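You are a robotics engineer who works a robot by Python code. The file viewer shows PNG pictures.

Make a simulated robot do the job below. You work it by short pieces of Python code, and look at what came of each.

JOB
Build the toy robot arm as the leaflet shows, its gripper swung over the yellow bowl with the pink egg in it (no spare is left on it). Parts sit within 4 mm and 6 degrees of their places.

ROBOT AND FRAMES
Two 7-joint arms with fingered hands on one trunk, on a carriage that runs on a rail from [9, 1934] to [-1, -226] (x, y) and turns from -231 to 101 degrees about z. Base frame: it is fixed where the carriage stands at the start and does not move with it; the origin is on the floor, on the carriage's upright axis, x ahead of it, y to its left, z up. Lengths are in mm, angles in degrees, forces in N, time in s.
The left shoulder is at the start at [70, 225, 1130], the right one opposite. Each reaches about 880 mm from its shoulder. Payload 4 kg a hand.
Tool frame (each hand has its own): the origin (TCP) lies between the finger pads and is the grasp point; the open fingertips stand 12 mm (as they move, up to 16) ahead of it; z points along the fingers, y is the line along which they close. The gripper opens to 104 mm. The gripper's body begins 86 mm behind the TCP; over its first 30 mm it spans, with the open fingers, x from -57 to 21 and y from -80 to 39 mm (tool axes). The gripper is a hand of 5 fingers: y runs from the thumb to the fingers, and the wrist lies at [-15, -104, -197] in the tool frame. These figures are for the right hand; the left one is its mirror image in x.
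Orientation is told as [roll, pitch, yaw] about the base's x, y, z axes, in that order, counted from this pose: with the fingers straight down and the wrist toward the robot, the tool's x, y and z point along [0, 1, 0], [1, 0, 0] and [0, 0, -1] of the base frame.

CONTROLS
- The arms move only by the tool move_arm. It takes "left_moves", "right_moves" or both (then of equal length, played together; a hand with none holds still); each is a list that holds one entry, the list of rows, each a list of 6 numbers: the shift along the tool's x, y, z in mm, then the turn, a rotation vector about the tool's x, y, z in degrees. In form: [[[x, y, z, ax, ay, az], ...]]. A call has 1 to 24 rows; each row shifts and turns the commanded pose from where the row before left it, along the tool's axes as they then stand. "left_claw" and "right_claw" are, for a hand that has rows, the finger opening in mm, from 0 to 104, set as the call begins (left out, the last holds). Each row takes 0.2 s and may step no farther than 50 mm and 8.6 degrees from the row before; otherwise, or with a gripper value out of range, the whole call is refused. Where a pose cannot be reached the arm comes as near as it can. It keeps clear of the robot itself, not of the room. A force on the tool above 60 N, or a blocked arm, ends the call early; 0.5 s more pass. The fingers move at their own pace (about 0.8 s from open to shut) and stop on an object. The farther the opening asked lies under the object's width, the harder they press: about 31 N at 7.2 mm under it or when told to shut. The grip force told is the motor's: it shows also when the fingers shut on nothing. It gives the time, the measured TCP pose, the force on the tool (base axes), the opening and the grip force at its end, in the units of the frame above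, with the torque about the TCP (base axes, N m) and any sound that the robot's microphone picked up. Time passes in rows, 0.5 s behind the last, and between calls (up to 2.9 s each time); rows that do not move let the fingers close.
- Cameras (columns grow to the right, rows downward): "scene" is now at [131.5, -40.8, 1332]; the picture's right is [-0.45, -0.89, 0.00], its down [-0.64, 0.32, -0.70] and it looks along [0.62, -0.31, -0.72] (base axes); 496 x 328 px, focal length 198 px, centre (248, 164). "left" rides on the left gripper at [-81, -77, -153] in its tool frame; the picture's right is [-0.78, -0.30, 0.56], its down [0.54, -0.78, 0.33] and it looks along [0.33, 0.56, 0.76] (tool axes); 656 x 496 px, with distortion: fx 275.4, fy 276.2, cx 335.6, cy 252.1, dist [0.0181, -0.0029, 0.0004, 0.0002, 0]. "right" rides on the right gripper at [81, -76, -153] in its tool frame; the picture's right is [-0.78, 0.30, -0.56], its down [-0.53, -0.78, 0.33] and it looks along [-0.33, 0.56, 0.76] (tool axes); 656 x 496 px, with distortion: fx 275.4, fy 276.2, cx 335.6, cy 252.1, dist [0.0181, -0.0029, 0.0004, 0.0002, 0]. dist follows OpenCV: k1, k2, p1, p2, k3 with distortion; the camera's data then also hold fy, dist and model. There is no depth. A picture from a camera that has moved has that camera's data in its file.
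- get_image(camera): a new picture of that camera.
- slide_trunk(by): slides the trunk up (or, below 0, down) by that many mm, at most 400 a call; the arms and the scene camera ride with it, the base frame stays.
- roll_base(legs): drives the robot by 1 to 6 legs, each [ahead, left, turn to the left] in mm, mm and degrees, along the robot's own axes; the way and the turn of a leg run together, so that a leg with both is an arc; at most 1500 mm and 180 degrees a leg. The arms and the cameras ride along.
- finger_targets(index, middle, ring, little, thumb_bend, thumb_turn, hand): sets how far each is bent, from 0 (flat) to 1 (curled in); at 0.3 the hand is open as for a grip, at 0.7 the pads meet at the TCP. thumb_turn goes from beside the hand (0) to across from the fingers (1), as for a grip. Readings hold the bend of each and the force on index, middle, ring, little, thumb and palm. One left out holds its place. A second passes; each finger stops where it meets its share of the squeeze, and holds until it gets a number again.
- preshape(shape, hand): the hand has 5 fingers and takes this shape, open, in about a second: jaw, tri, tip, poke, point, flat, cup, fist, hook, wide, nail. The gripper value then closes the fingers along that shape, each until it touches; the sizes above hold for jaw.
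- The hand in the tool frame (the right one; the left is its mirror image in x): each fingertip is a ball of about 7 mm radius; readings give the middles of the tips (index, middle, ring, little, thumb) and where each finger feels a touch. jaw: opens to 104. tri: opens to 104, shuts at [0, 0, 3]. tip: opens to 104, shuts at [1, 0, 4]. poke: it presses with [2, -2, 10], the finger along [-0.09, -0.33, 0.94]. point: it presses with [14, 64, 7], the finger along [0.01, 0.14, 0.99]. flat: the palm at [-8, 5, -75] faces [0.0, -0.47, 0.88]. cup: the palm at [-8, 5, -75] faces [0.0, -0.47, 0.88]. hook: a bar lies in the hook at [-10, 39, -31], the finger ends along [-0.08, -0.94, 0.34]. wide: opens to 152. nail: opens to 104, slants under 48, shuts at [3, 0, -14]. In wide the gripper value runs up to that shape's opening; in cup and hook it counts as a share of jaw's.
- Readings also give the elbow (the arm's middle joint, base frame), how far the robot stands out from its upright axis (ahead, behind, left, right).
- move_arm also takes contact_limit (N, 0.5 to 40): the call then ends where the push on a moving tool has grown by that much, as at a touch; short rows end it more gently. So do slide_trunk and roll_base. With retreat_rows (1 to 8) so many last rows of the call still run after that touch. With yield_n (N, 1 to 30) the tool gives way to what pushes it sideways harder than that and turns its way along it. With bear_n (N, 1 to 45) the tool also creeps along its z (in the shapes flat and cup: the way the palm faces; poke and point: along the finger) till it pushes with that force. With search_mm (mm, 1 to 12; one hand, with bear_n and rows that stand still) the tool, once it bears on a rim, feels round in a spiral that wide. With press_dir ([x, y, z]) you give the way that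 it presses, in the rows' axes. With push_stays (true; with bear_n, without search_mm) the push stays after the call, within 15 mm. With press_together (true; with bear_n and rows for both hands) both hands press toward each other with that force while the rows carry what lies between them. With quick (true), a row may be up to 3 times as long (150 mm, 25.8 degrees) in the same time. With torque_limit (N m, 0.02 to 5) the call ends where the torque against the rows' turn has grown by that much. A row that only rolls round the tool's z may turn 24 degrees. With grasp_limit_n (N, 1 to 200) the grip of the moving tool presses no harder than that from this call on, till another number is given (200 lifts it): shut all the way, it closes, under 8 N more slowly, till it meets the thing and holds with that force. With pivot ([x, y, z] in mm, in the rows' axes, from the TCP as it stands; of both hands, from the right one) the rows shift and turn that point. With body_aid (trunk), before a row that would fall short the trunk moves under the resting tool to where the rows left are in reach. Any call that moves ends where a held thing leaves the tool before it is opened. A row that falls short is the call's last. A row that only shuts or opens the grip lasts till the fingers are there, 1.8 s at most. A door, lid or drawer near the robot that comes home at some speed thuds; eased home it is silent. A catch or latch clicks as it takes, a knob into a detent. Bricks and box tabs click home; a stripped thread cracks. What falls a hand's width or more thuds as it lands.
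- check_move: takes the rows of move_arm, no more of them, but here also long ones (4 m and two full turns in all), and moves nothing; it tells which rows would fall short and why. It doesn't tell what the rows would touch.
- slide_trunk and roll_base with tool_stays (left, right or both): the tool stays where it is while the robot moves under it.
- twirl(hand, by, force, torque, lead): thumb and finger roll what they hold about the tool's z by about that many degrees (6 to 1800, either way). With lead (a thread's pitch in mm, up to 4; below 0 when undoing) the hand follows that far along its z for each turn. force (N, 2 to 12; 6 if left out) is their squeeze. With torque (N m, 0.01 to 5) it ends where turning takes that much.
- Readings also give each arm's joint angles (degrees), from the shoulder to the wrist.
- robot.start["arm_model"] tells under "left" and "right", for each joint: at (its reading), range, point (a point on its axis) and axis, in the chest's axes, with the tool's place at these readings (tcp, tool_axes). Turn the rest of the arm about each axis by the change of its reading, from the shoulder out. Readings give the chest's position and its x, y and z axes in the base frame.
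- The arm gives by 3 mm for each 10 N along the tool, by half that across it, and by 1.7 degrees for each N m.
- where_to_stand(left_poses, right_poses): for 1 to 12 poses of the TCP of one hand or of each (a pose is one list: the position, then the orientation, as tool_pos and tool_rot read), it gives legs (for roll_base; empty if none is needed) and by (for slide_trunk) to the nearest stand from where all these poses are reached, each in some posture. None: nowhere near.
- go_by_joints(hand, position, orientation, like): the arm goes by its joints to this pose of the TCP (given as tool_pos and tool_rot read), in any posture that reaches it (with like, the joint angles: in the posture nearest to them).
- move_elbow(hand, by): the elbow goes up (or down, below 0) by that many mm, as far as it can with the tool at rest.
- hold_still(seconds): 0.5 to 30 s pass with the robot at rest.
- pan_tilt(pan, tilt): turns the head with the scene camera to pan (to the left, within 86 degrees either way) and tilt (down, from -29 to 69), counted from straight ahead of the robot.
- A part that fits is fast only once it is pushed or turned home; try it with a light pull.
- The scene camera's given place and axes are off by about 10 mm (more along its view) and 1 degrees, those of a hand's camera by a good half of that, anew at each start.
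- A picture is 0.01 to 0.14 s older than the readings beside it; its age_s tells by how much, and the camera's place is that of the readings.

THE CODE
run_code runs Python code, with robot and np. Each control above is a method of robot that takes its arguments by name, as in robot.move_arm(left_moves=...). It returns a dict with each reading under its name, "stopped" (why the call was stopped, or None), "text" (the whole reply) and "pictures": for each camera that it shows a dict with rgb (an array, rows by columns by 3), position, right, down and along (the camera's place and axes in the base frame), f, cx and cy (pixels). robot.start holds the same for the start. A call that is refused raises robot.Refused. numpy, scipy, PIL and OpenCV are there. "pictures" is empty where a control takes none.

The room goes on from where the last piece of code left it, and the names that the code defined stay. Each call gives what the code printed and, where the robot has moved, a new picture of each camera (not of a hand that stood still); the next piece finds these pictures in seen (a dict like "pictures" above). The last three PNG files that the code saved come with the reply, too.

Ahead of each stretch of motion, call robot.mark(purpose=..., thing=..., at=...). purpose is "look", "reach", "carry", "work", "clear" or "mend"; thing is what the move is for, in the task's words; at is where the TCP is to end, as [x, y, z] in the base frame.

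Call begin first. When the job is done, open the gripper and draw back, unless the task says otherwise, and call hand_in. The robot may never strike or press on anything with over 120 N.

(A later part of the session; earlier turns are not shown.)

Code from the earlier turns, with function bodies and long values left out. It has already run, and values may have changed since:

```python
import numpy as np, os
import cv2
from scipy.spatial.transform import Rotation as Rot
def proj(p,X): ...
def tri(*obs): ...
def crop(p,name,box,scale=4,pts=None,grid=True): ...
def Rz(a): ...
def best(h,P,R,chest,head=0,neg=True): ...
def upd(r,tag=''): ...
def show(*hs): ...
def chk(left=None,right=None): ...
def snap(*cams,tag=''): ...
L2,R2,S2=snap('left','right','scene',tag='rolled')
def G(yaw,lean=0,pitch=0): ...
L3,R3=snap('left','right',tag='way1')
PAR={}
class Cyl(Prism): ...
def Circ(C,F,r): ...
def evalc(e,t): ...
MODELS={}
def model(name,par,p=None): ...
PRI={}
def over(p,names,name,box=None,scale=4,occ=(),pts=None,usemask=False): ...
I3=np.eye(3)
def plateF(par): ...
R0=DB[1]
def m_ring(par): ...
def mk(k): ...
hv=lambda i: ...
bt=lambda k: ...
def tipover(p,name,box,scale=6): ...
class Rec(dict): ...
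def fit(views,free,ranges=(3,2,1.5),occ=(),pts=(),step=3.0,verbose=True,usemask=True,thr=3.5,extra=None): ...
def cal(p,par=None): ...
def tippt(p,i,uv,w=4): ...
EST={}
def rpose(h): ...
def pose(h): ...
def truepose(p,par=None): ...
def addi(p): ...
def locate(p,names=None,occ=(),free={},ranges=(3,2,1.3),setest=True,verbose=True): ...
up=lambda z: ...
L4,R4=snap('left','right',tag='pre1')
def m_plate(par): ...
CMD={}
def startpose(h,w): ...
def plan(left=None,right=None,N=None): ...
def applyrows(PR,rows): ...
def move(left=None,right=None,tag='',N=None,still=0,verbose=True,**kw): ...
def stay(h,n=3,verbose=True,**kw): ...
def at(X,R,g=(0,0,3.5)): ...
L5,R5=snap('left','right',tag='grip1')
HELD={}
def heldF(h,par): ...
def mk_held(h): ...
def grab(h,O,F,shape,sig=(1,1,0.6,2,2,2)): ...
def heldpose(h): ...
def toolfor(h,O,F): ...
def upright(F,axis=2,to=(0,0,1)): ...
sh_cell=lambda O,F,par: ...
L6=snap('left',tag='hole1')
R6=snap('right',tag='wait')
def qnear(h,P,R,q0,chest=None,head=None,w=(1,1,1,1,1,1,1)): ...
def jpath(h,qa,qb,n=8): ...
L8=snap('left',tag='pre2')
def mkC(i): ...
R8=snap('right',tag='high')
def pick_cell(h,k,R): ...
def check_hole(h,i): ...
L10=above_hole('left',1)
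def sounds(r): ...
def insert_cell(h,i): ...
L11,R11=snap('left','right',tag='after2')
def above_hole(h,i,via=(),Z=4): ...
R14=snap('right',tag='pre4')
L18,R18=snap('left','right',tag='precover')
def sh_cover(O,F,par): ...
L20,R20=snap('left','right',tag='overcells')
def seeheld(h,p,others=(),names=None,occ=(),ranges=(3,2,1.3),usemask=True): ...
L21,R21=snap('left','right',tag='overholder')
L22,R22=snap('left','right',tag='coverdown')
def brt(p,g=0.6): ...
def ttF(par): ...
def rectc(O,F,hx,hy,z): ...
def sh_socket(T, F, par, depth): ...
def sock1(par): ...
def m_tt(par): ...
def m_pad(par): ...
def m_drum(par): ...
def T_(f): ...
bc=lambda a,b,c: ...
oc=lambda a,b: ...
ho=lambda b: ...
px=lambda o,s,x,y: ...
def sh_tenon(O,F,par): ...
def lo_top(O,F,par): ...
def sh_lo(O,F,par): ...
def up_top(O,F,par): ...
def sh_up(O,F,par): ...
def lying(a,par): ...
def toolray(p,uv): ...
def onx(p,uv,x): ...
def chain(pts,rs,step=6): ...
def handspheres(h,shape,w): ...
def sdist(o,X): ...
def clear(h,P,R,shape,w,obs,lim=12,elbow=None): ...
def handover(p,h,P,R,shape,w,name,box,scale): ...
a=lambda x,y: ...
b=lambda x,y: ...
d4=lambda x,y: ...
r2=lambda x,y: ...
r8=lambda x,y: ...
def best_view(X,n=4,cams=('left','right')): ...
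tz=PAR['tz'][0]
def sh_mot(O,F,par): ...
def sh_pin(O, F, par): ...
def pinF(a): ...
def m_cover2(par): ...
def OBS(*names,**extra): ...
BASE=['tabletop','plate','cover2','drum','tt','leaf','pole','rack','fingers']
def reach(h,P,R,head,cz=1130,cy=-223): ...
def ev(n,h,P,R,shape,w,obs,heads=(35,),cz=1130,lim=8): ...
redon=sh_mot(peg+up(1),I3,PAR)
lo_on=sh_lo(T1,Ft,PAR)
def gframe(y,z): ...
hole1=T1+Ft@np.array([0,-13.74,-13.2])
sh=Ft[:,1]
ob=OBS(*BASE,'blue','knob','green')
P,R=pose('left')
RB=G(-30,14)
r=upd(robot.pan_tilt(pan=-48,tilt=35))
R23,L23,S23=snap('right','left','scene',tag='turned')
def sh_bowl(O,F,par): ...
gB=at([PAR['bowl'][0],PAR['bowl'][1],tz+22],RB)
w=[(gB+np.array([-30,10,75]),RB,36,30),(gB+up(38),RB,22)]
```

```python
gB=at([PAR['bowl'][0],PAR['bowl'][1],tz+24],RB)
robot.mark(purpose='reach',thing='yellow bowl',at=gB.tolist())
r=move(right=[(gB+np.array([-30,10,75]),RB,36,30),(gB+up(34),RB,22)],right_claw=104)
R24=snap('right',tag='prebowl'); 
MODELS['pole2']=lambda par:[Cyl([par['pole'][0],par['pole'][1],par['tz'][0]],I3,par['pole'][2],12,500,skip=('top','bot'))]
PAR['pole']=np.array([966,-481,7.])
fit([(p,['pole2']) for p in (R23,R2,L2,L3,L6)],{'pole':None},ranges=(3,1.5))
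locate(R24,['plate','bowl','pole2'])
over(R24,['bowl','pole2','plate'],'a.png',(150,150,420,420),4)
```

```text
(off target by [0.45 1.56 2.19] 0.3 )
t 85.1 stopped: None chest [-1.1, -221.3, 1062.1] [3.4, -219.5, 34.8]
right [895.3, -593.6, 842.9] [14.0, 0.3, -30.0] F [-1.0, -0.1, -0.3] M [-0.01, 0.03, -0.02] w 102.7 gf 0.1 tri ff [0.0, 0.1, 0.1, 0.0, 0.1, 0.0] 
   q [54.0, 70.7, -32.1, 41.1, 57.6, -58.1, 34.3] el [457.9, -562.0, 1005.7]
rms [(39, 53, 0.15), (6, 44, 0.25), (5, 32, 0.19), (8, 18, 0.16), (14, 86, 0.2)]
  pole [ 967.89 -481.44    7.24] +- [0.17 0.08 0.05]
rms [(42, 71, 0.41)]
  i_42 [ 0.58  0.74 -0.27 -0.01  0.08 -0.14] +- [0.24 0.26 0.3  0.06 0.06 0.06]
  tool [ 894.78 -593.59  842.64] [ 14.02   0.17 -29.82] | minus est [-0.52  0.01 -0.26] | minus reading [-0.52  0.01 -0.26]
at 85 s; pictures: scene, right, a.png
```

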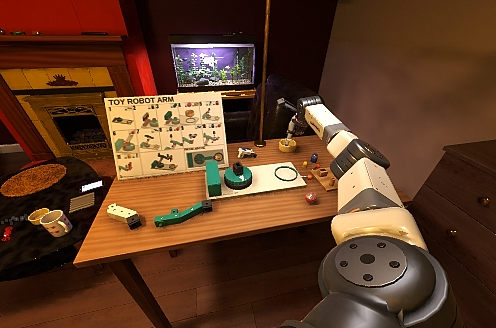

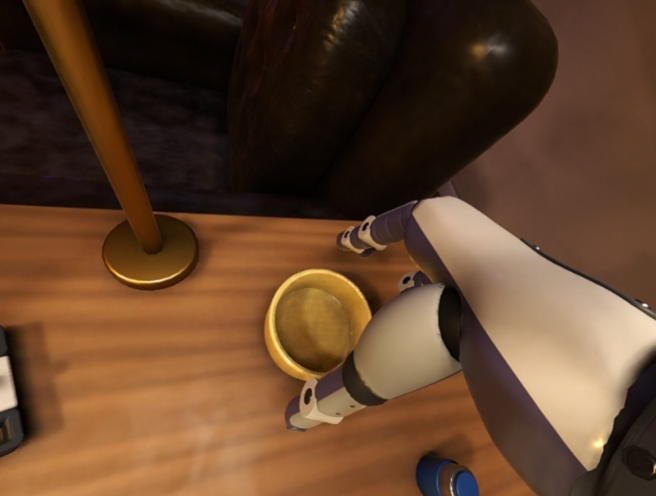

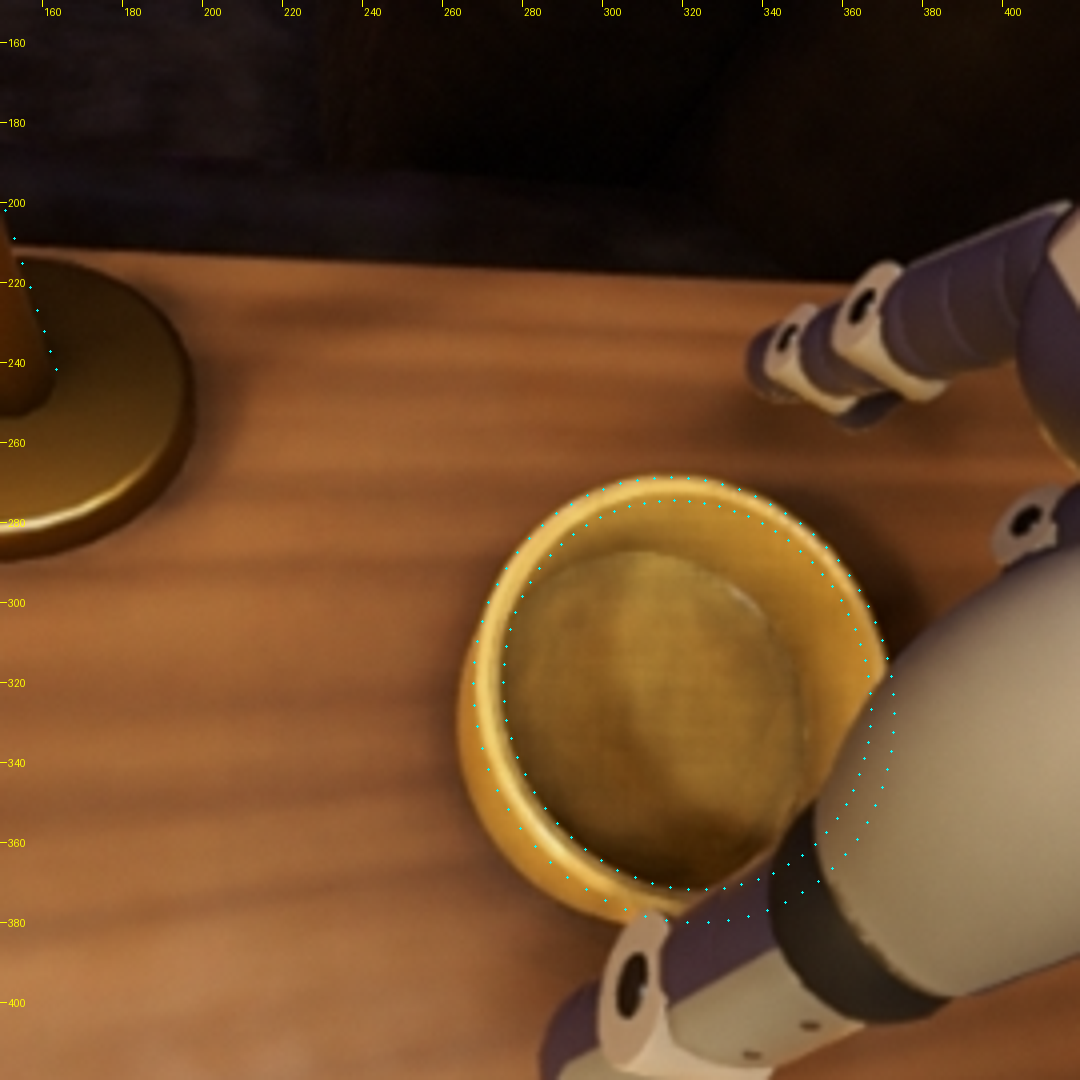

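```python
move(right=[(gB+up(18),RB,14),(gB,RB,12)],verbose=False,contact_limit=5)
r=stay('right',1,right_claw=0,grasp_limit_n=12)
R25=snap('right',tag='gripbowl'); locate(R25,['pole2'],verbose=False)
grab('right',[PAR['bowl'][0],PAR['bowl'][1],tz],I3,sh_bowl,sig=(1.5,1.5,0.6,1.5,1.5,0.1)); fit([(R25,['held_right'])],{'held_right':None},ranges=(3,2,1.3))
Op,Fp=plateF(PAR); RG=Op+Fp@np.array([PAR['ring'][0],PAR['ring'][1],0]); print(RG)
P0,R0_=pose('right'); a_=toolfor('right',RG+up(13),I3)
robot.mark(purpose='carry',thing='yellow bowl',at=toolfor('right',RG,I3)[0].tolist())
r=move(right=[(P0+up(50),R0_,22,25),(a_[0]+up(20),a_[1],36,15),(*a_,12)],still=1)
R26=snap('right',tag='overring'); O,F=seeheld('right',R26,names=['plate','ring','drum','tt','cover2','leaf','pole2']); print(O-RG,F[:,2]*57.3)
over(R26,['held_right','ring','plate'],'a.png',(230,220,420,420),5.5)
```

```text
t 89.2 stopped: None chest [-0.9, -221.2, 1062.0] [3.4, -219.5, 34.8]
right [894.9, -595.6, 806.8] [14.1, -0.3, -29.9] F [0.8, 0.7, -0.5] M [0.0, 0.03, -0.02] w 79.5 gf 11.7 tri ff [0.9, 7.8, 0.1, 0.0, 8.7, 0.0] 
   q [49.2, 69.6, -31.5, 39.5, 59.1, -53.0, 34.5] el [453.4, -565.2, 993.3]
   tips [[8.6, 46.2, 6.4], [-8.9, 42.0, 4.1], [1.8, -43.1, 4.4]]
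rms [(43, 28, 0.51)]
  held_right [-0.58 -0.58  0.25  1.74 -1.22  0.  ] +- [0.31 0.5  0.66 0.89 0.94 0.12]
[ 697.76 -507.95  795.83]
t 91.8 stopped: None chest [-1.0, -221.3, 1062.2] [3.4, -219.5, 34.8]
right [699.5, -506.9, 836.6] [15.2, -1.7, -30.5] F [-0.6, 0.1, -1.8] M [0.0, 0.05, 0.03] w 80.1 gf 12.4 tri ff [1.2, 7.2, 0.1, 0.0, 8.5, 0.1] 
   q [32.0, 112.0, -57.0, 109.5, 55.1, -42.5, 100.6] el [327.0, -659.2, 1161.9]
rms [(44, 27, 0.53)]
  held_right [-1.05 -0.82  0.13  1.19 -1.8   0.  ] +- [0.31 0.49 0.66 0.89 0.94 0.12]
[-0.4   0.22 14.24] [ 0.15  0.75 57.29]
at 92 s; pictures: scene, right, a.png
```

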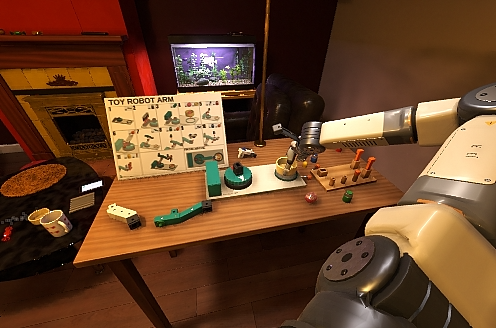

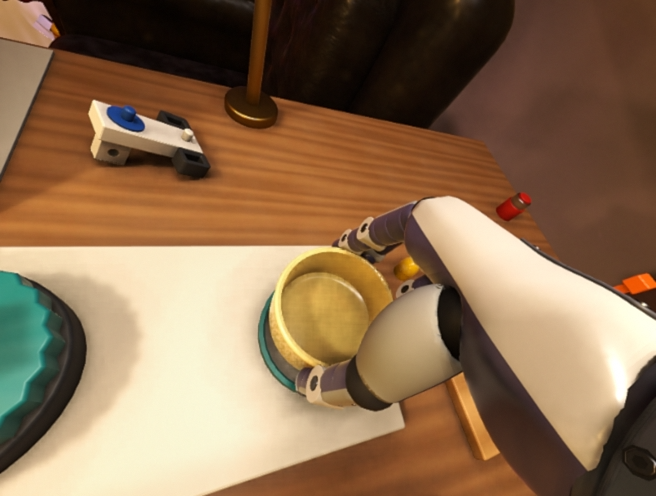

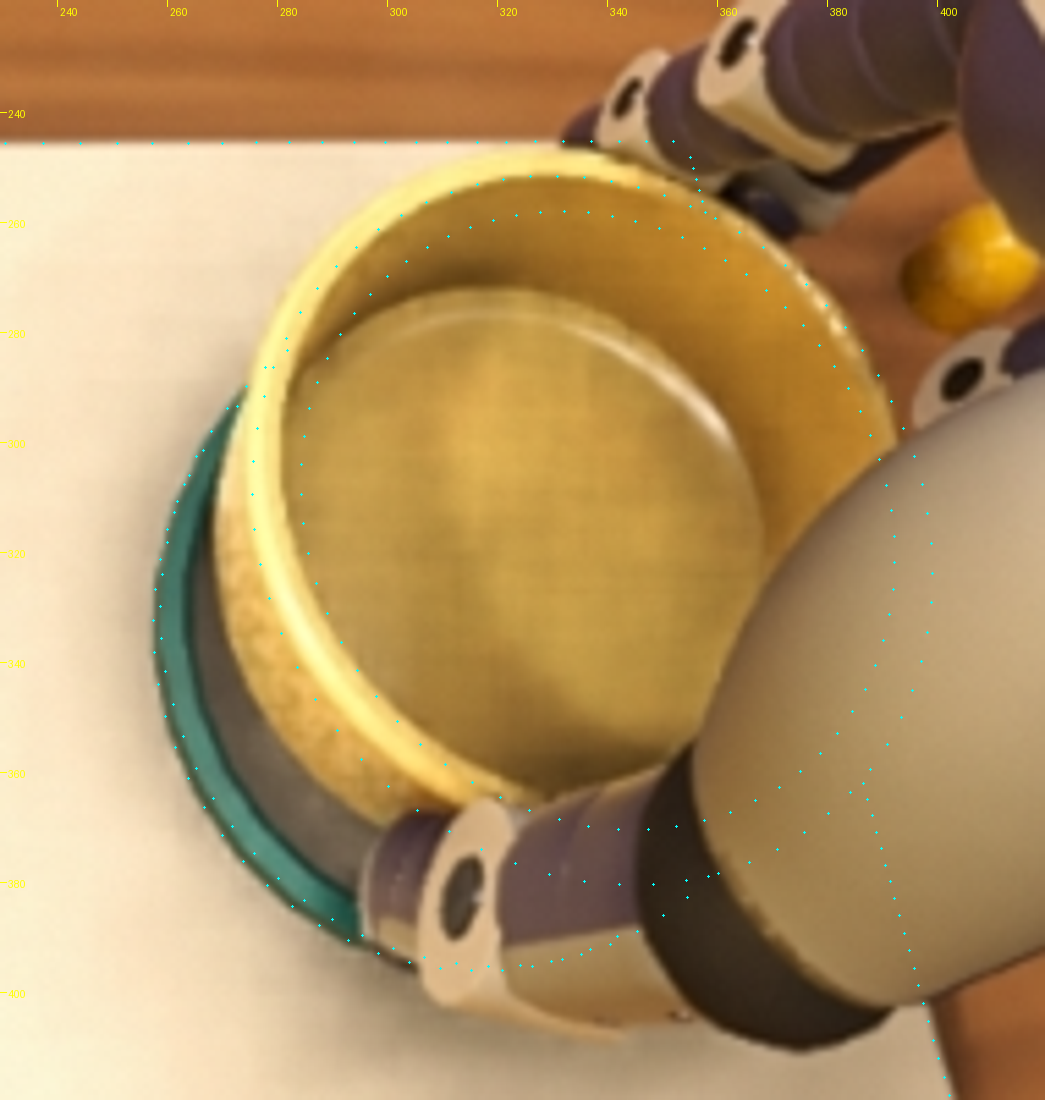

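```python
def setmask(p,polys):
    m=np.zeros(p['rgb'].shape[:2],np.uint8)
    for q in polys: cv2.fillPoly(m,[np.array(q,np.int32)],1)
    p['mask']=m
setmask(R26,[[(290,395),(292,370),(315,361),(348,358),(356,335),(372,313),(392,298),(405,270),(400,240),(330,245),(345,222),(420,190),(656,190),(656,496),(480,496),(400,420),(340,412)]])
PAR['held_right'][:]=[0,3,0,0,0,0]; PRI['held_right']=(np.zeros(6),np.array([3,3,0.7,2,2,0.1]))
fit([(R26,['held_right'])],{'held_right':None},ranges=(2.5,2,1.3))
O,F=heldpose('right'); print(O-RG,F[:,2]*57.3)
over(R26,['held_right','ring','plate'],'a.png',(230,220,420,420),5.5)
```

```text
rms [(44, 60, 0.32)]
  held_right [0.24 3.62 0.14 0.44 0.19 0.  ] +- [0.33 0.5  0.72 0.62 0.67 0.12]
[ 4.7  -0.41 14.66] [-1.48 -0.59 57.28]
at 92 s; pictures: a.png
```

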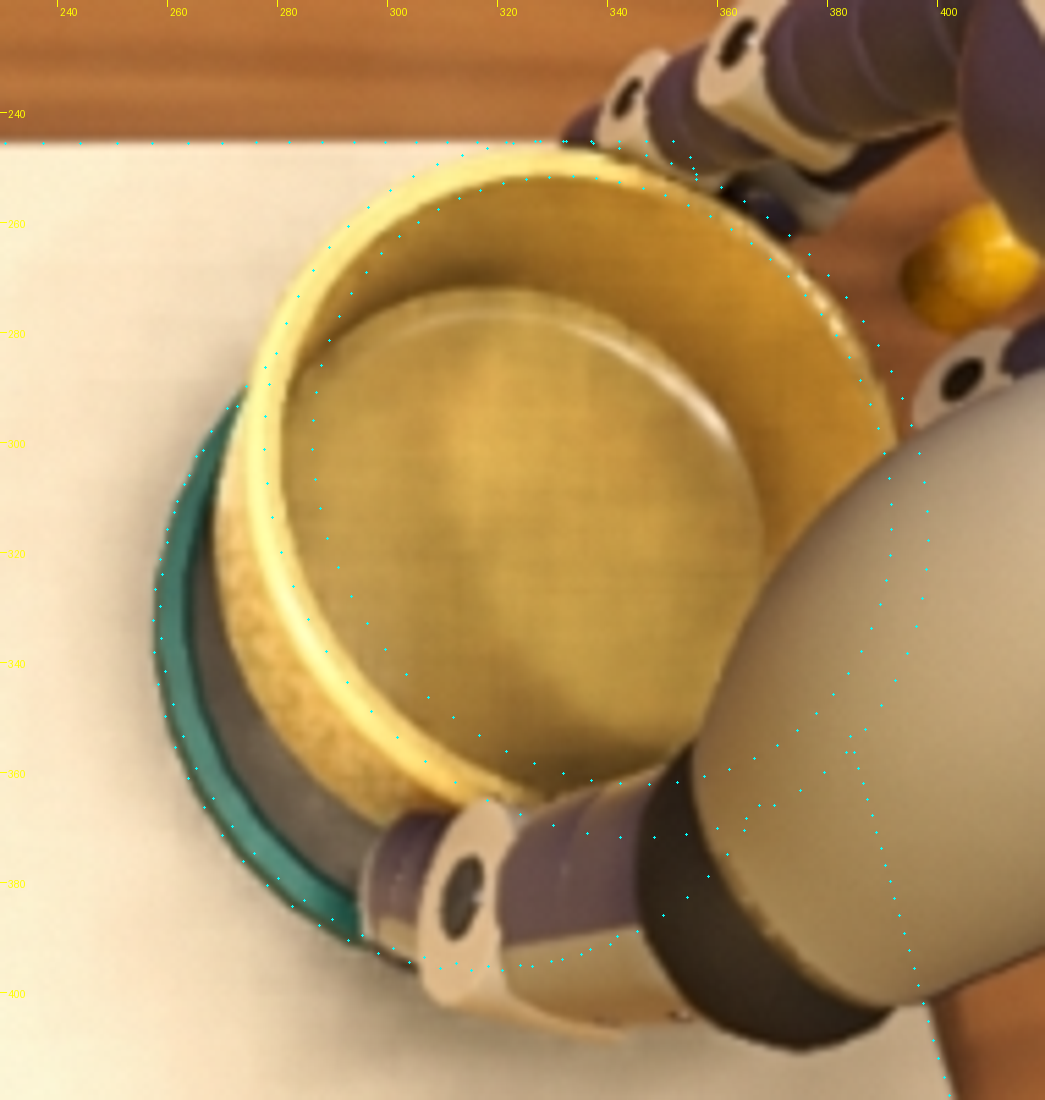

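```python
def curveres(p,name,items):
    # items: (curve index, [(u,v)...])
    def f(par):
        q=cal(p,par); E=[e for o in model(name,par,p) for e in o.curves(q['position'])]; out=[]
        for k,uvs in items:
            c_=proj(q,evalc(E[k],np.linspace(0,1,181)))
            for uv in uvs:
                i=min(np.argmin(np.linalg.norm(c_-uv,axis=1)),179); t=c_[i+1]-c_[i]; t/=np.linalg.norm(t); d=np.array(uv)-c_[i]; out.append(d[0]*t[1]-d[1]*t[0])
        return np.array(out)*2
    return f
o=(230,220)
outer=[px(o,5.5,*v) for v in ((245,450),(290,640),(420,783),(555,148),(420,178),(320,252),(790,262),(885,410))]
inner=[px(o,5.5,*v) for v in ((281,430),(318,615),(430,742),(555,176),(420,207),(333,285))]
fit([],{'held_right':None},ranges=(0,),extra=curveres(R26,'held_right',[(0,outer),(1,inner)]))
fit([(R26,['held_right'])],{'held_right':None},ranges=(1.2,))
O,F=heldpose('right'); print(O-RG,F[:,2]*57.3)
over(R26,['held_right','ring','plate'],'a.png',(230,220,420,420),5.5)
```

```text
rms [('extra', 14, 2.19)]
  held_right [ 1.53  2.77  2.52 -1.41 -0.05  0.  ] +- [0.25 0.42 0.6  0.64 0.48 0.12]
rms [(44, 27, 0.33)]
  held_right [ 1.97  1.05  0.13 -0.75  0.92 -0.  ] +- [0.32 0.5  0.74 0.69 0.89 0.12]
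[ 3.88  2.38 15.03] [-2.85 -0.64 57.23]
at 92 s; pictures: a.png
```

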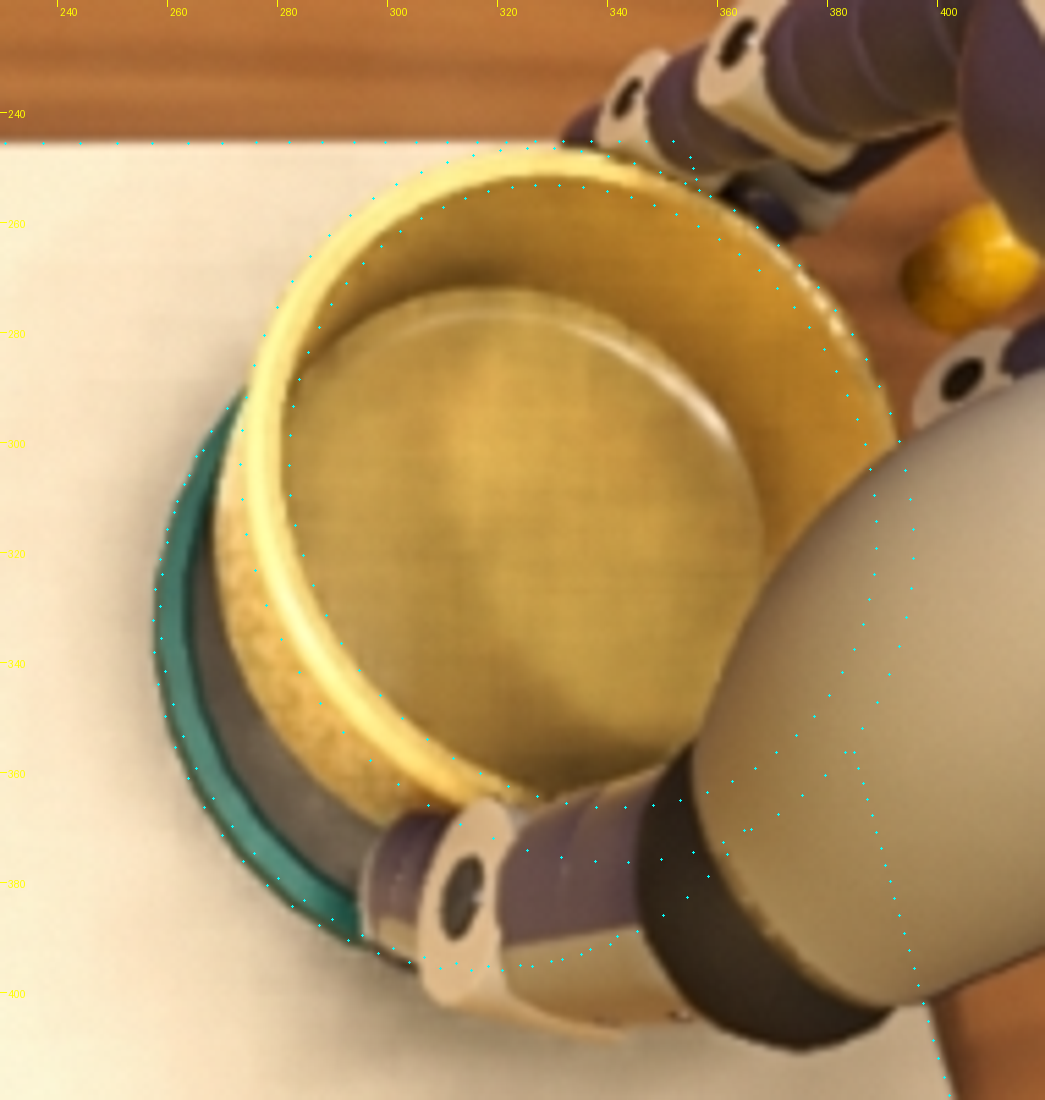

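```python
PAR['bowlf']=np.array([32,5.])
def sh_bowl(O,F,par):
    a=par['bowl']; return [Cyl(O,F,a[2],6,a[3],skip=('bot','side')),Circ(O+F[:,2]*a[3],F,a[4]),Circ(O+F[:,2]*par['bowlf'][1],F,par['bowlf'][0])]
HELD['right']=(*HELD['right'][:2],sh_bowl)
floor=[px(o,5.5,*v) for v in ((480,287),(380,312),(600,312),(700,392),(752,480),(763,540))]
o2=(150,150)
outer2=[px(o2,4,*v) for v in ((472,680),(500,575),(580,503),(680,475),(790,512),(865,600),(886,665),(510,820),(600,905))]
inner2=[px(o2,4,*v) for v in ((500,680),(530,580),(680,497),(540,812),(620,885))]
floor2=[px(o2,4,*v) for v in ((640,551),(560,572),(730,585),(790,660),(805,730))]
f1=curveres(R26,'held_right',[(0,outer),(1,inner),(2,floor)]); f2=curveres(R24,'bowl',[(0,outer2),(1,inner2),(2,floor2)])
PRI['bowl']=(PAR['bowl'].copy(),np.array([1,1,2,0.7,2,1.]))
fit([],{'held_right':None,'bowl':[0,1,2,3,4],'bowlf':None},ranges=(0,),extra=lambda par:np.r_[f1(par),f2(par)])
O,F=heldpose('right'); print(O-RG,F[:,2]*57.3)
```

```text
rms [('extra', 39, 1.11)]
  held_right [ 0.54  3.01  2.55 -0.05 -1.2  -0.  ] +- [0.27 0.46 0.53 0.34 0.3  0.12]
  bowl [ 895.07 -594.51   39.91   36.52   36.     37.  ] +- [0.19 0.31 0.18 0.78 0.17]
  bowlf [35.36  5.95] +- [0.39 1.27]
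[ 4.58  0.09 12.4 ] [-1.19  0.84 57.28]
at 92 s; pictures: none, as the robot has not moved
```

```python
O,F=heldpose('right'); Fm=Rot.from_matrix([F,upright(F)]).mean([0.3,0.7]).as_matrix(); d_=np.array([0.3,-0.5,0])
r=move(right=[(*toolfor('right',RG+d_+up(9),Fm),4,0),(*toolfor('right',RG+d_+up(-5),Fm),4)],contact_limit=4)
R27=snap('right',tag='bowldown'); R27['mask']=R26['mask']; locate(R27,['plate','drum','tt','pole2'],occ=['held_right'])
print(heldpose('right')[0]-RG); crop(R27,'a.png',(230,220,420,420),5.5)
```

```text
>> ["stopped in row 6 (right hand): the force on the tool changed by as much as was asked; the commanded pose now lies on the row's line, as far along as the tool got"]
  (off target by [1.55 0.82 1.98] 0.5 )
t 93.7 stopped: stopped in row 6 (right hand): the force on the tool changed by as much as was asked; the commanded pose now lies on the row's line, as far along as the tool got chest [-1.1, -221.2, 1062.1] [3.4, -219.5, 34.8]
right [697.5, -508.0, 821.8] [15.5, -1.1, -30.5] F [1.0, 0.1, 0.1] M [0.03, 0.03, 0.0] w 75.2 gf 12.0 tri ff [0.8, 8.5, 0.1, 0.1, 8.8, 0.0] 
   q [31.9, 111.4, -59.2, 109.3, 53.6, -40.7, 102.2] el [327.4, -659.8, 1161.4]
rms [(45, 118, 0.18)]
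  i_45 [ 0.29  1.26 -0.02 -0.13  0.04 -0.02] +- [0.25 0.25 0.13 0.06 0.06 0.04]
  tool [ 696.23 -509.85  822.47] [ 15.37  -1.1  -30.53] | minus est [-1.27 -1.85  0.67] | minus reading [-1.27 -1.85  0.67]
[ 0.79 -1.59 -2.33]
at 94 s; pictures: scene, right, a.png
```

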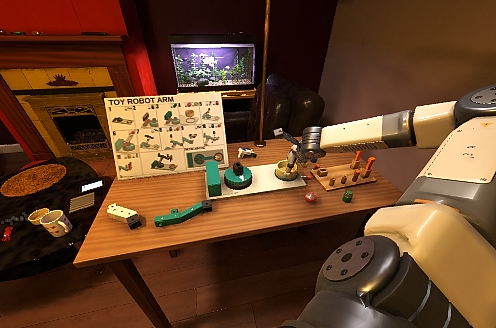

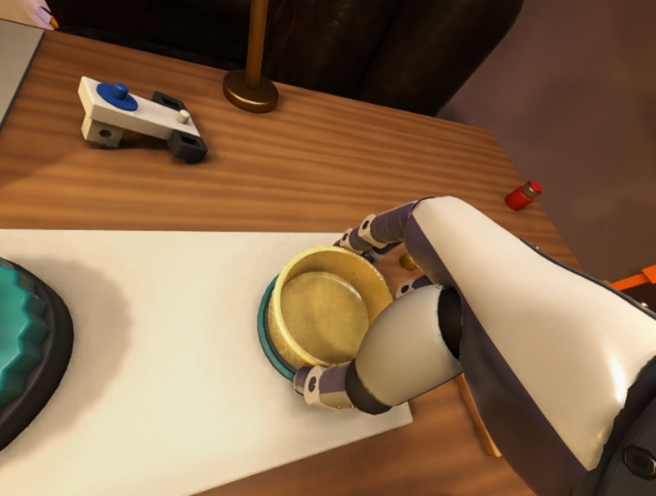

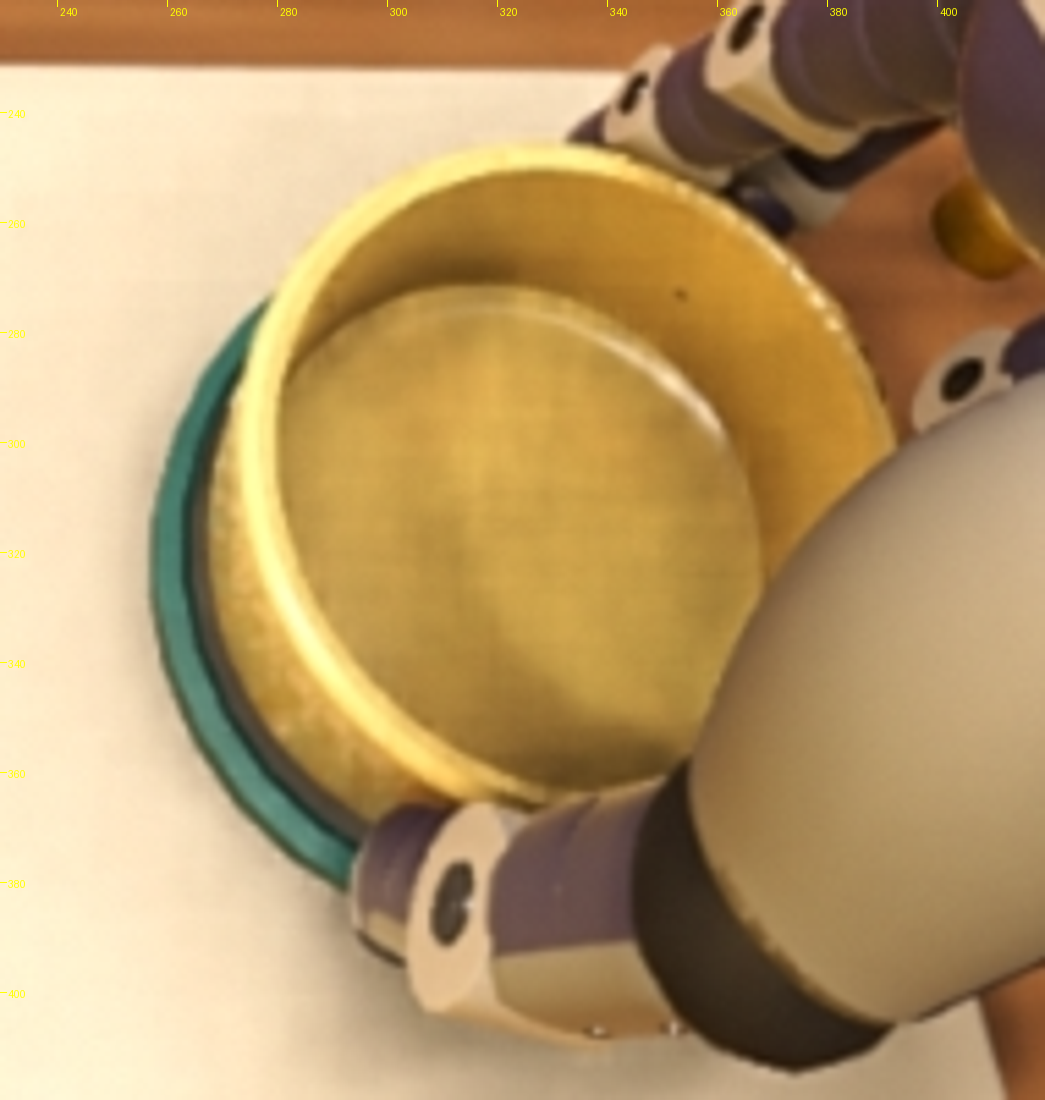

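```python
class Ell:
    planes=None
    def __init__(s,C,F,r): s.C=np.array(C,float); s.A=F*np.array(r)
    def curves(s,cam):
        c_=np.linalg.solve(s.A,cam-s.C); d=np.linalg.norm(c_); n=c_/d; u=np.cross(n,[0.3,0.5,0.8]); u/=np.linalg.norm(u); v=np.cross(n,u)
        return [('c',s.C+s.A@(n/d),s.A@np.stack([u,v,n],1),np.sqrt(1-1/d**2))]
PAR['egg']=np.array([561,-545.3,795,90,21,15.7])
def sh_egg(O,F,par): a=par['egg']; return [Ell(O,F,(a[4],a[5],a[5]))]
MODELS['eggm']=lambda par:sh_egg(par['egg'][:3],Rz(par['egg'][3]),par)
EV=(R0,R2,R3,R4,R5,R8,L8,L20,L21,L22)
fit([(p,['eggm']) for p in EV],{'egg':None},ranges=(3,2,1.5),step=2)
over(R8,['eggm'],'a.png');over(R4,['eggm'],'b.png')
```

```text
rms [(1, 20, 16.44), (6, 26, 0.62), (9, 34, 1.23), (11, 60, 0.61), (13, 50, 0.47), (18, 37, 0.62), (17, 38, 0.45), (32, 31, 0.49), (34, 20, 0.6), (36, 8, 0.76)]
  egg [ 560.7  -544.44  795.58   97.26   21.41   16.53] +- [0.12 0.11 0.13 0.26 0.13 0.08]
at 94 s; pictures: a.png, b.png
```

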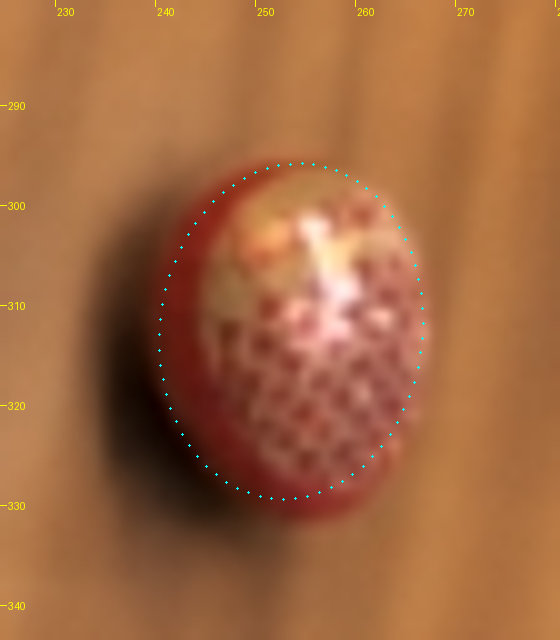

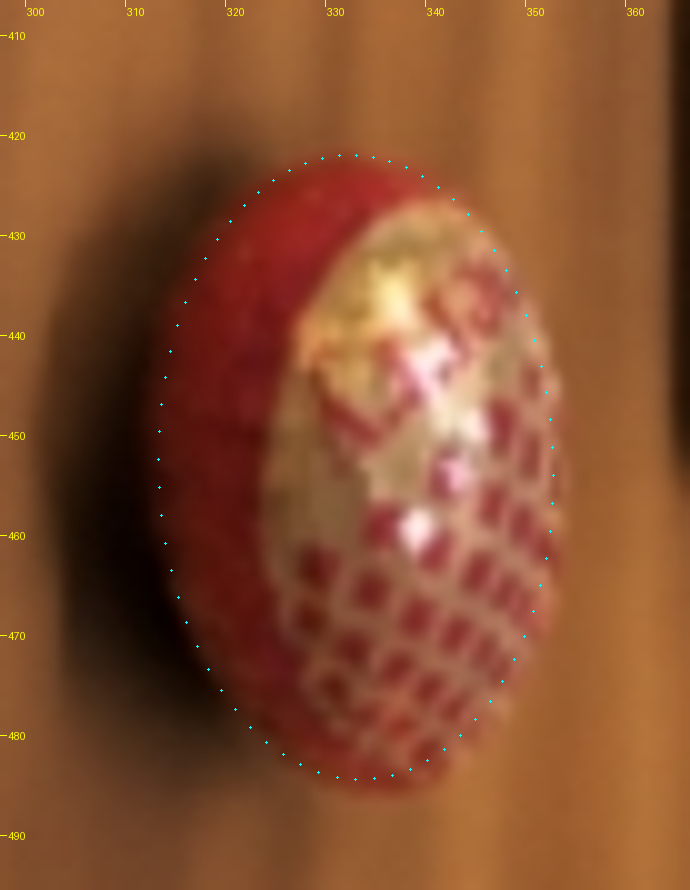

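```python
def rimclear(P,R,w,C):
    d=1e9
    for k,v in handspheres('right','tri',w).items():
        X=P+v[:,:3]@R.T-C; rho=np.hypot(X[:,0],X[:,1]); dz=np.maximum(X[:,2]-36.5,0)
        dr=np.maximum(np.maximum(35.7-rho,rho-39.5),0); d=min(d,(np.hypot(dr,dz)-v[:,3]).min())
    return d
R=G(80,0)
for w in (31,36):
    print(w,[(h_,[round(rimclear(at(RG+up(h_)+R[:,1]*s_,R),R,w,RG),1) for s_ in (0,1.5,3)]) for h_ in (26,29,32,35,38)])
robot.mark(purpose='clear',thing='yellow bowl',at=(pose('right')[0]+up(45)).tolist())
r=stay('right',1,right_claw=96,verbose=False)
P,R=pose('right'); RE=G(9,0); gE=at([560.7,-545,798.5],RE)
print(best('right',gE,RE,[0,-221,1062],35))
robot.mark(purpose='reach',thing='pink egg',at=gE.tolist())
w=[(P+up(48),R,24,20),(gE+up(62)+np.array([15,0,0]),RE,38,25),(gE+up(36),RE,20)]
c_=chk(right=w+[(gE,RE)])
```

```text
31 [(26, [np.float64(-2.4), np.float64(-2.9), np.float64(-3.4)]), (29, [np.float64(-0.3), np.float64(-1.3), np.float64(-2.8)]), (32, [np.float64(0.5), np.float64(-0.8), np.float64(-2.0)]), (35, [np.float64(2.0), np.float64(0.9), np.float64(-0.1)]), (38, [np.float64(3.9), np.float64(2.5), np.float64(1.1)])]
36 [(26, [np.float64(-3.9), np.float64(-3.7), np.float64(-5.2)]), (29, [np.float64(-2.3), np.float64(-3.7), np.float64(-5.2)]), (32, [np.float64(-1.6), np.float64(-2.8), np.float64(-3.9)]), (35, [np.float64(0.2), np.float64(-0.6), np.float64(-1.3)]), (38, [np.float64(1.4), np.float64(0.2), np.float64(-1.2)])]
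m=21 L=351 q=[95, 16, 104, 123, -52, -91, -117] el=[513, -272, 1085]
check (11 rows): every row is in reach
right fingertips at the last pose, as now bent (base frame): [[614.0, -526.0, 798.0], [616.0, -544.0, 798.0], [557.0, -570.0, 859.0], [557.0, -581.0, 865.0], [505.0, -553.0, 799.0]]
at 95 s; pictures: scene, right
```

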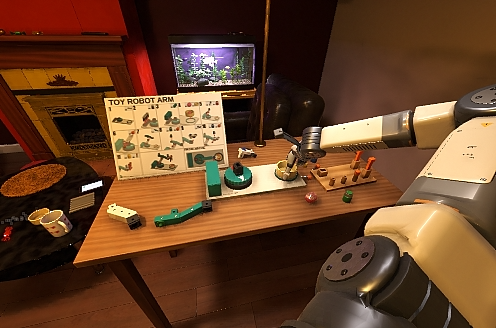

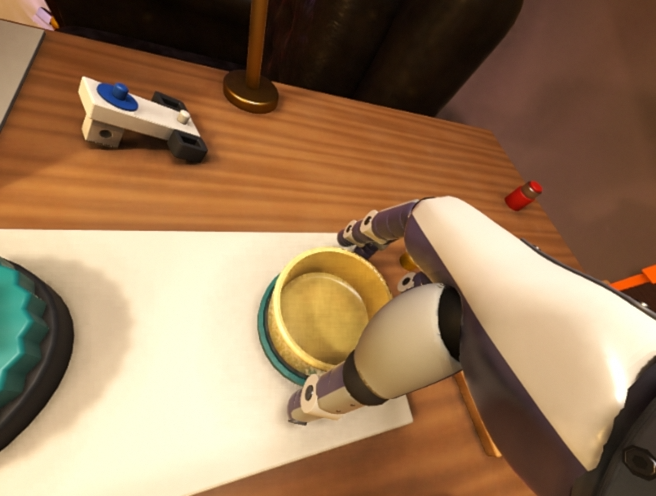

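```python
r=move(right=w)
R28=snap('right',tag='preegg')
PAR['bowl2']=np.array([0,0,0.])
MODELS['bowlon']=lambda par:sh_bowl(RG+par['bowl2'],I3,par)[:2]
locate(R28,['plate','drum','tt','cover2','pole2','leaf'],occ=['bowlon'])
fit([(R28,['bowlon'])],{'bowl2':None},ranges=(2,1.2))
over(R28,['eggm','bowlon','plate'],'a.png',(200,100,430,420),4)
```

```text
t 97.8 stopped: None chest [-1.1, -221.4, 1062.1] [3.4, -219.6, 34.8]
right [561.3, -545.3, 840.3] [0.2, 0.4, 9.1] F [0.3, 0.6, 0.6] M [0.01, -0.02, 0.0] w 95.1 gf 0.1 tri ff [0.0, 0.0, 0.1, 0.0, 0.1, 0.0] 
   q [34.7, 134.3, -75.7, 123.6, 76.1, -13.6, 42.5] el [229.8, -648.0, 1247.7]
rms [(46, 178, 0.32)]
  i_46 [-0.38 -0.54  0.81 -0.04 -0.03 -0.  ] +- [0.3  0.26 0.23 0.05 0.06 0.03]
  tool [ 560.58 -546.18  839.67] [0.28 0.3  9.08] | minus est [-0.36 -1.06  0.75] | minus reading [-0.72 -0.88 -0.63]
rms [(46, 137, 0.23)]
  bowl2 [ 3.74 -0.09 -1.55] +- [0.39 0.1  0.29]
at 98 s; pictures: scene, right, a.png
```

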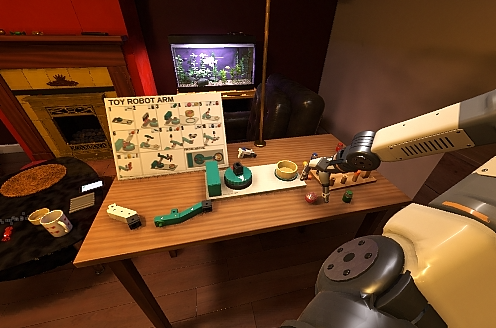

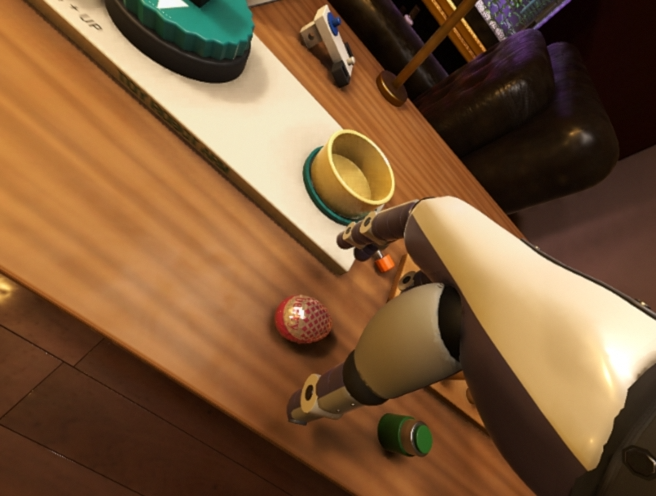

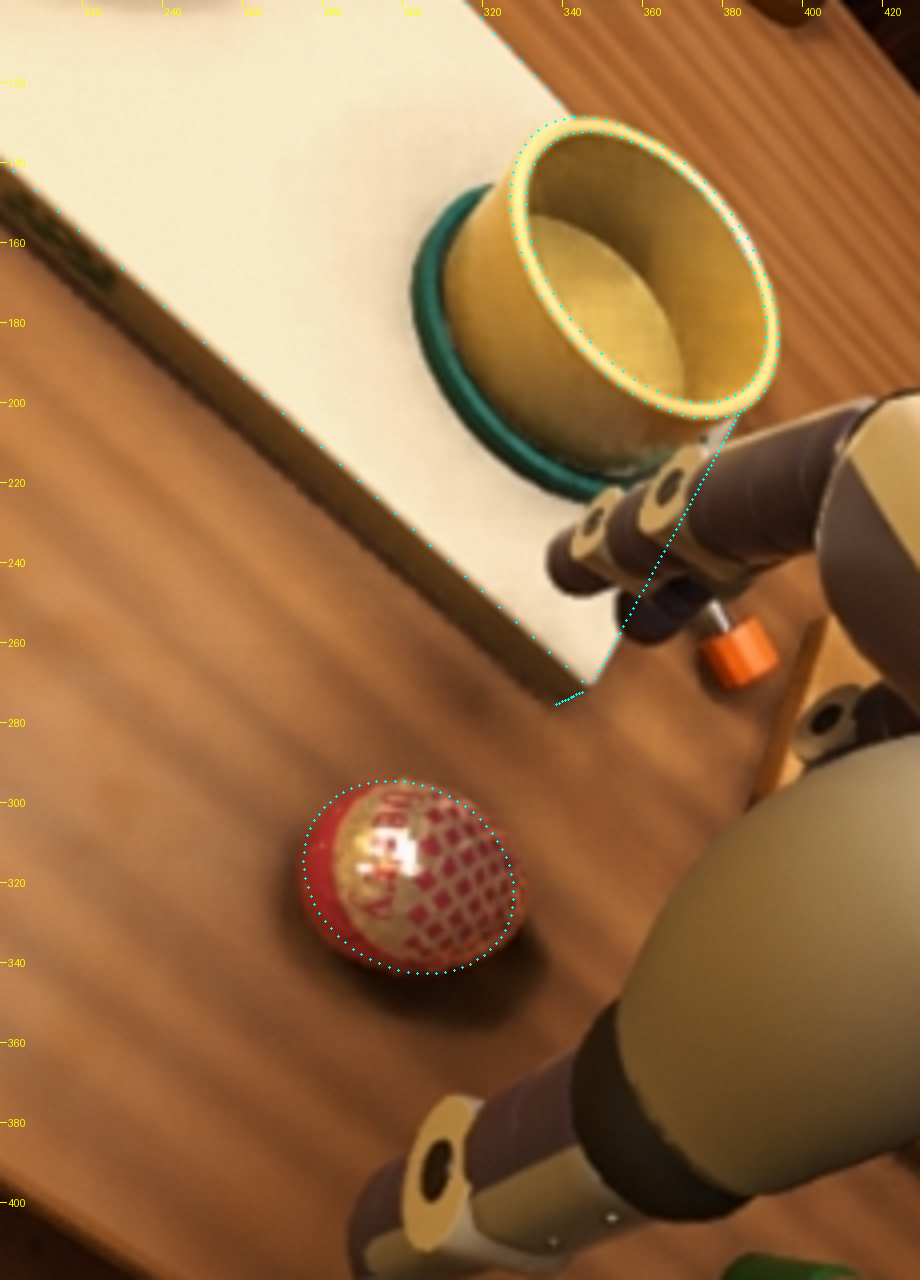

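```python
PAR['bowl2'][2]=0; fit([(R28,['bowlon'])],{'bowl2':[0,1]},ranges=(2,1.2))
gE=at([560.5,-545,797.5],RE)
move(right=[(gE+up(16),RE,16),(gE,RE,12)],verbose=False,right_claw=54)
r=stay('right',1,right_claw=0,grasp_limit_n=7)
P,R=pose('right'); RE2=G(82,0); BC=RG+PAR['bowl2']; tE=at(BC+up(33.5),RE2)
w=[(P+up(70),R,25,25),(tE+up(40),RE2,38,15),(tE+up(14),RE2,15)]
c_=chk(right=w+[(tE,RE2)])
```

```text
rms [(46, 137, 0.38)]
  bowl2 [1.74 0.24 0.  ] +- [0.11 0.11]
t 100.5 stopped: None chest [-1.0, -221.3, 1062.1] [3.4, -219.5, 34.8]
right [559.9, -542.5, 800.7] [-0.1, -0.1, 9.0] F [0.1, 1.0, 0.3] M [-0.01, 0.0, 0.0] w 31.6 gf 7.3 tri ff [2.5, 2.6, 0.0, 0.0, 5.3, 0.0] 
   q [45.6, 128.4, -84.4, 123.4, 59.0, -18.8, 52.8] el [232.3, -677.3, 1198.2]
   tips [[9.6, 22.1, 4.4], [-8.7, 23.5, 2.6], [-0.1, -23.2, 2.8]]
check (16 rows): every row is in reach
right fingertips at the last pose, as now bent (base frame): [[693.0, -483.0, 830.0], [711.0, -485.0, 830.0], [723.0, -517.0, 891.0], [734.0, -519.0, 897.0], [696.0, -529.0, 830.0]]
at 100 s; pictures: scene, right
```

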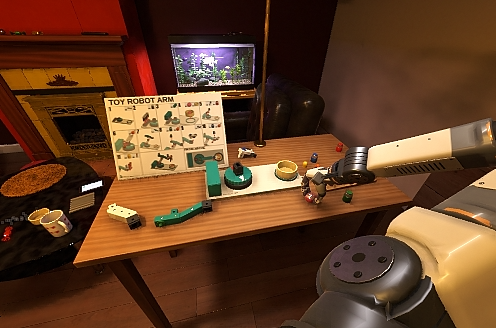

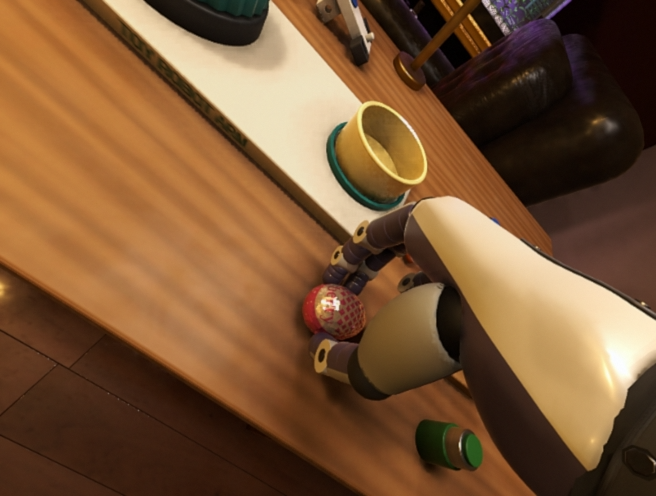

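```python
robot.mark(purpose='carry',thing='pink egg',at=tE.tolist())
r=move(right=w,still=1)
R29=snap('right',tag='overbowl'); locate(R29,['plate','drum','tt','cover2','leaf','ring'],occ=['bowlon'])
HELD['right']=(np.array([0,0,5.]),I3,sh_egg); PAR['held_right']=np.zeros(6); PRI['held_right']=(np.zeros(6),np.array([3,1.5,1.5,.1,5,5]))
fit([(R29,['held_right'])],{'held_right':None},ranges=(4,2,1.3),usemask=False)
fit([(R28,['bowlon']),(R29,['bowlon'])],{'bowl2':[0,1]},ranges=(2,1.2))
print(heldpose('right')[0]-RG-PAR['bowl2']); over(R29,['held_right','bowlon'],'a.png',(220,220,420,420),5)
```

```text
(off target by [-0.7   1.71  1.87] 0.2 )
t 104.1 stopped: None chest [-0.6, -221.8, 1062.2] [3.4, -219.5, 34.8]
right [698.8, -506.0, 848.7] [0.1, -0.1, 82.1] F [-0.2, 0.1, -0.3] M [0.0, -0.04, -0.03] w 30.9 gf 7.0 tri ff [3.0, 3.0, 0.0, 0.0, 5.8, 0.0] 
   q [65.6, 93.2, -70.8, 67.9, 129.6, -76.2, -78.4] el [378.1, -644.0, 1067.5]
rms [(47, 635, 0.35)]
  i_47 [-0.25 -1.65  0.62 -0.07  0.09 -0.02] +- [0.11 0.13 0.1  0.03 0.02 0.02]
  tool [ 698.83 -505.59  847.85] [ 0.07 -0.23 82.13] | minus est [ 0.03  0.41 -0.85] | minus reading [ 0.03  0.41 -0.85]
rms [(47, 34, 0.43)]
  held_right [-0.24 -0.44 -0.95  0.    5.11 -8.28] +- [0.5  0.5  1.07 0.12 2.58 1.89]
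rms [(46, 133, 0.37), (47, 18, 0.59)]
  bowl2 [1.69 0.39 0.  ] +- [0.1  0.09]
[-0.58  1.52 47.98]
at 104 s; pictures: scene, right, a.png
```

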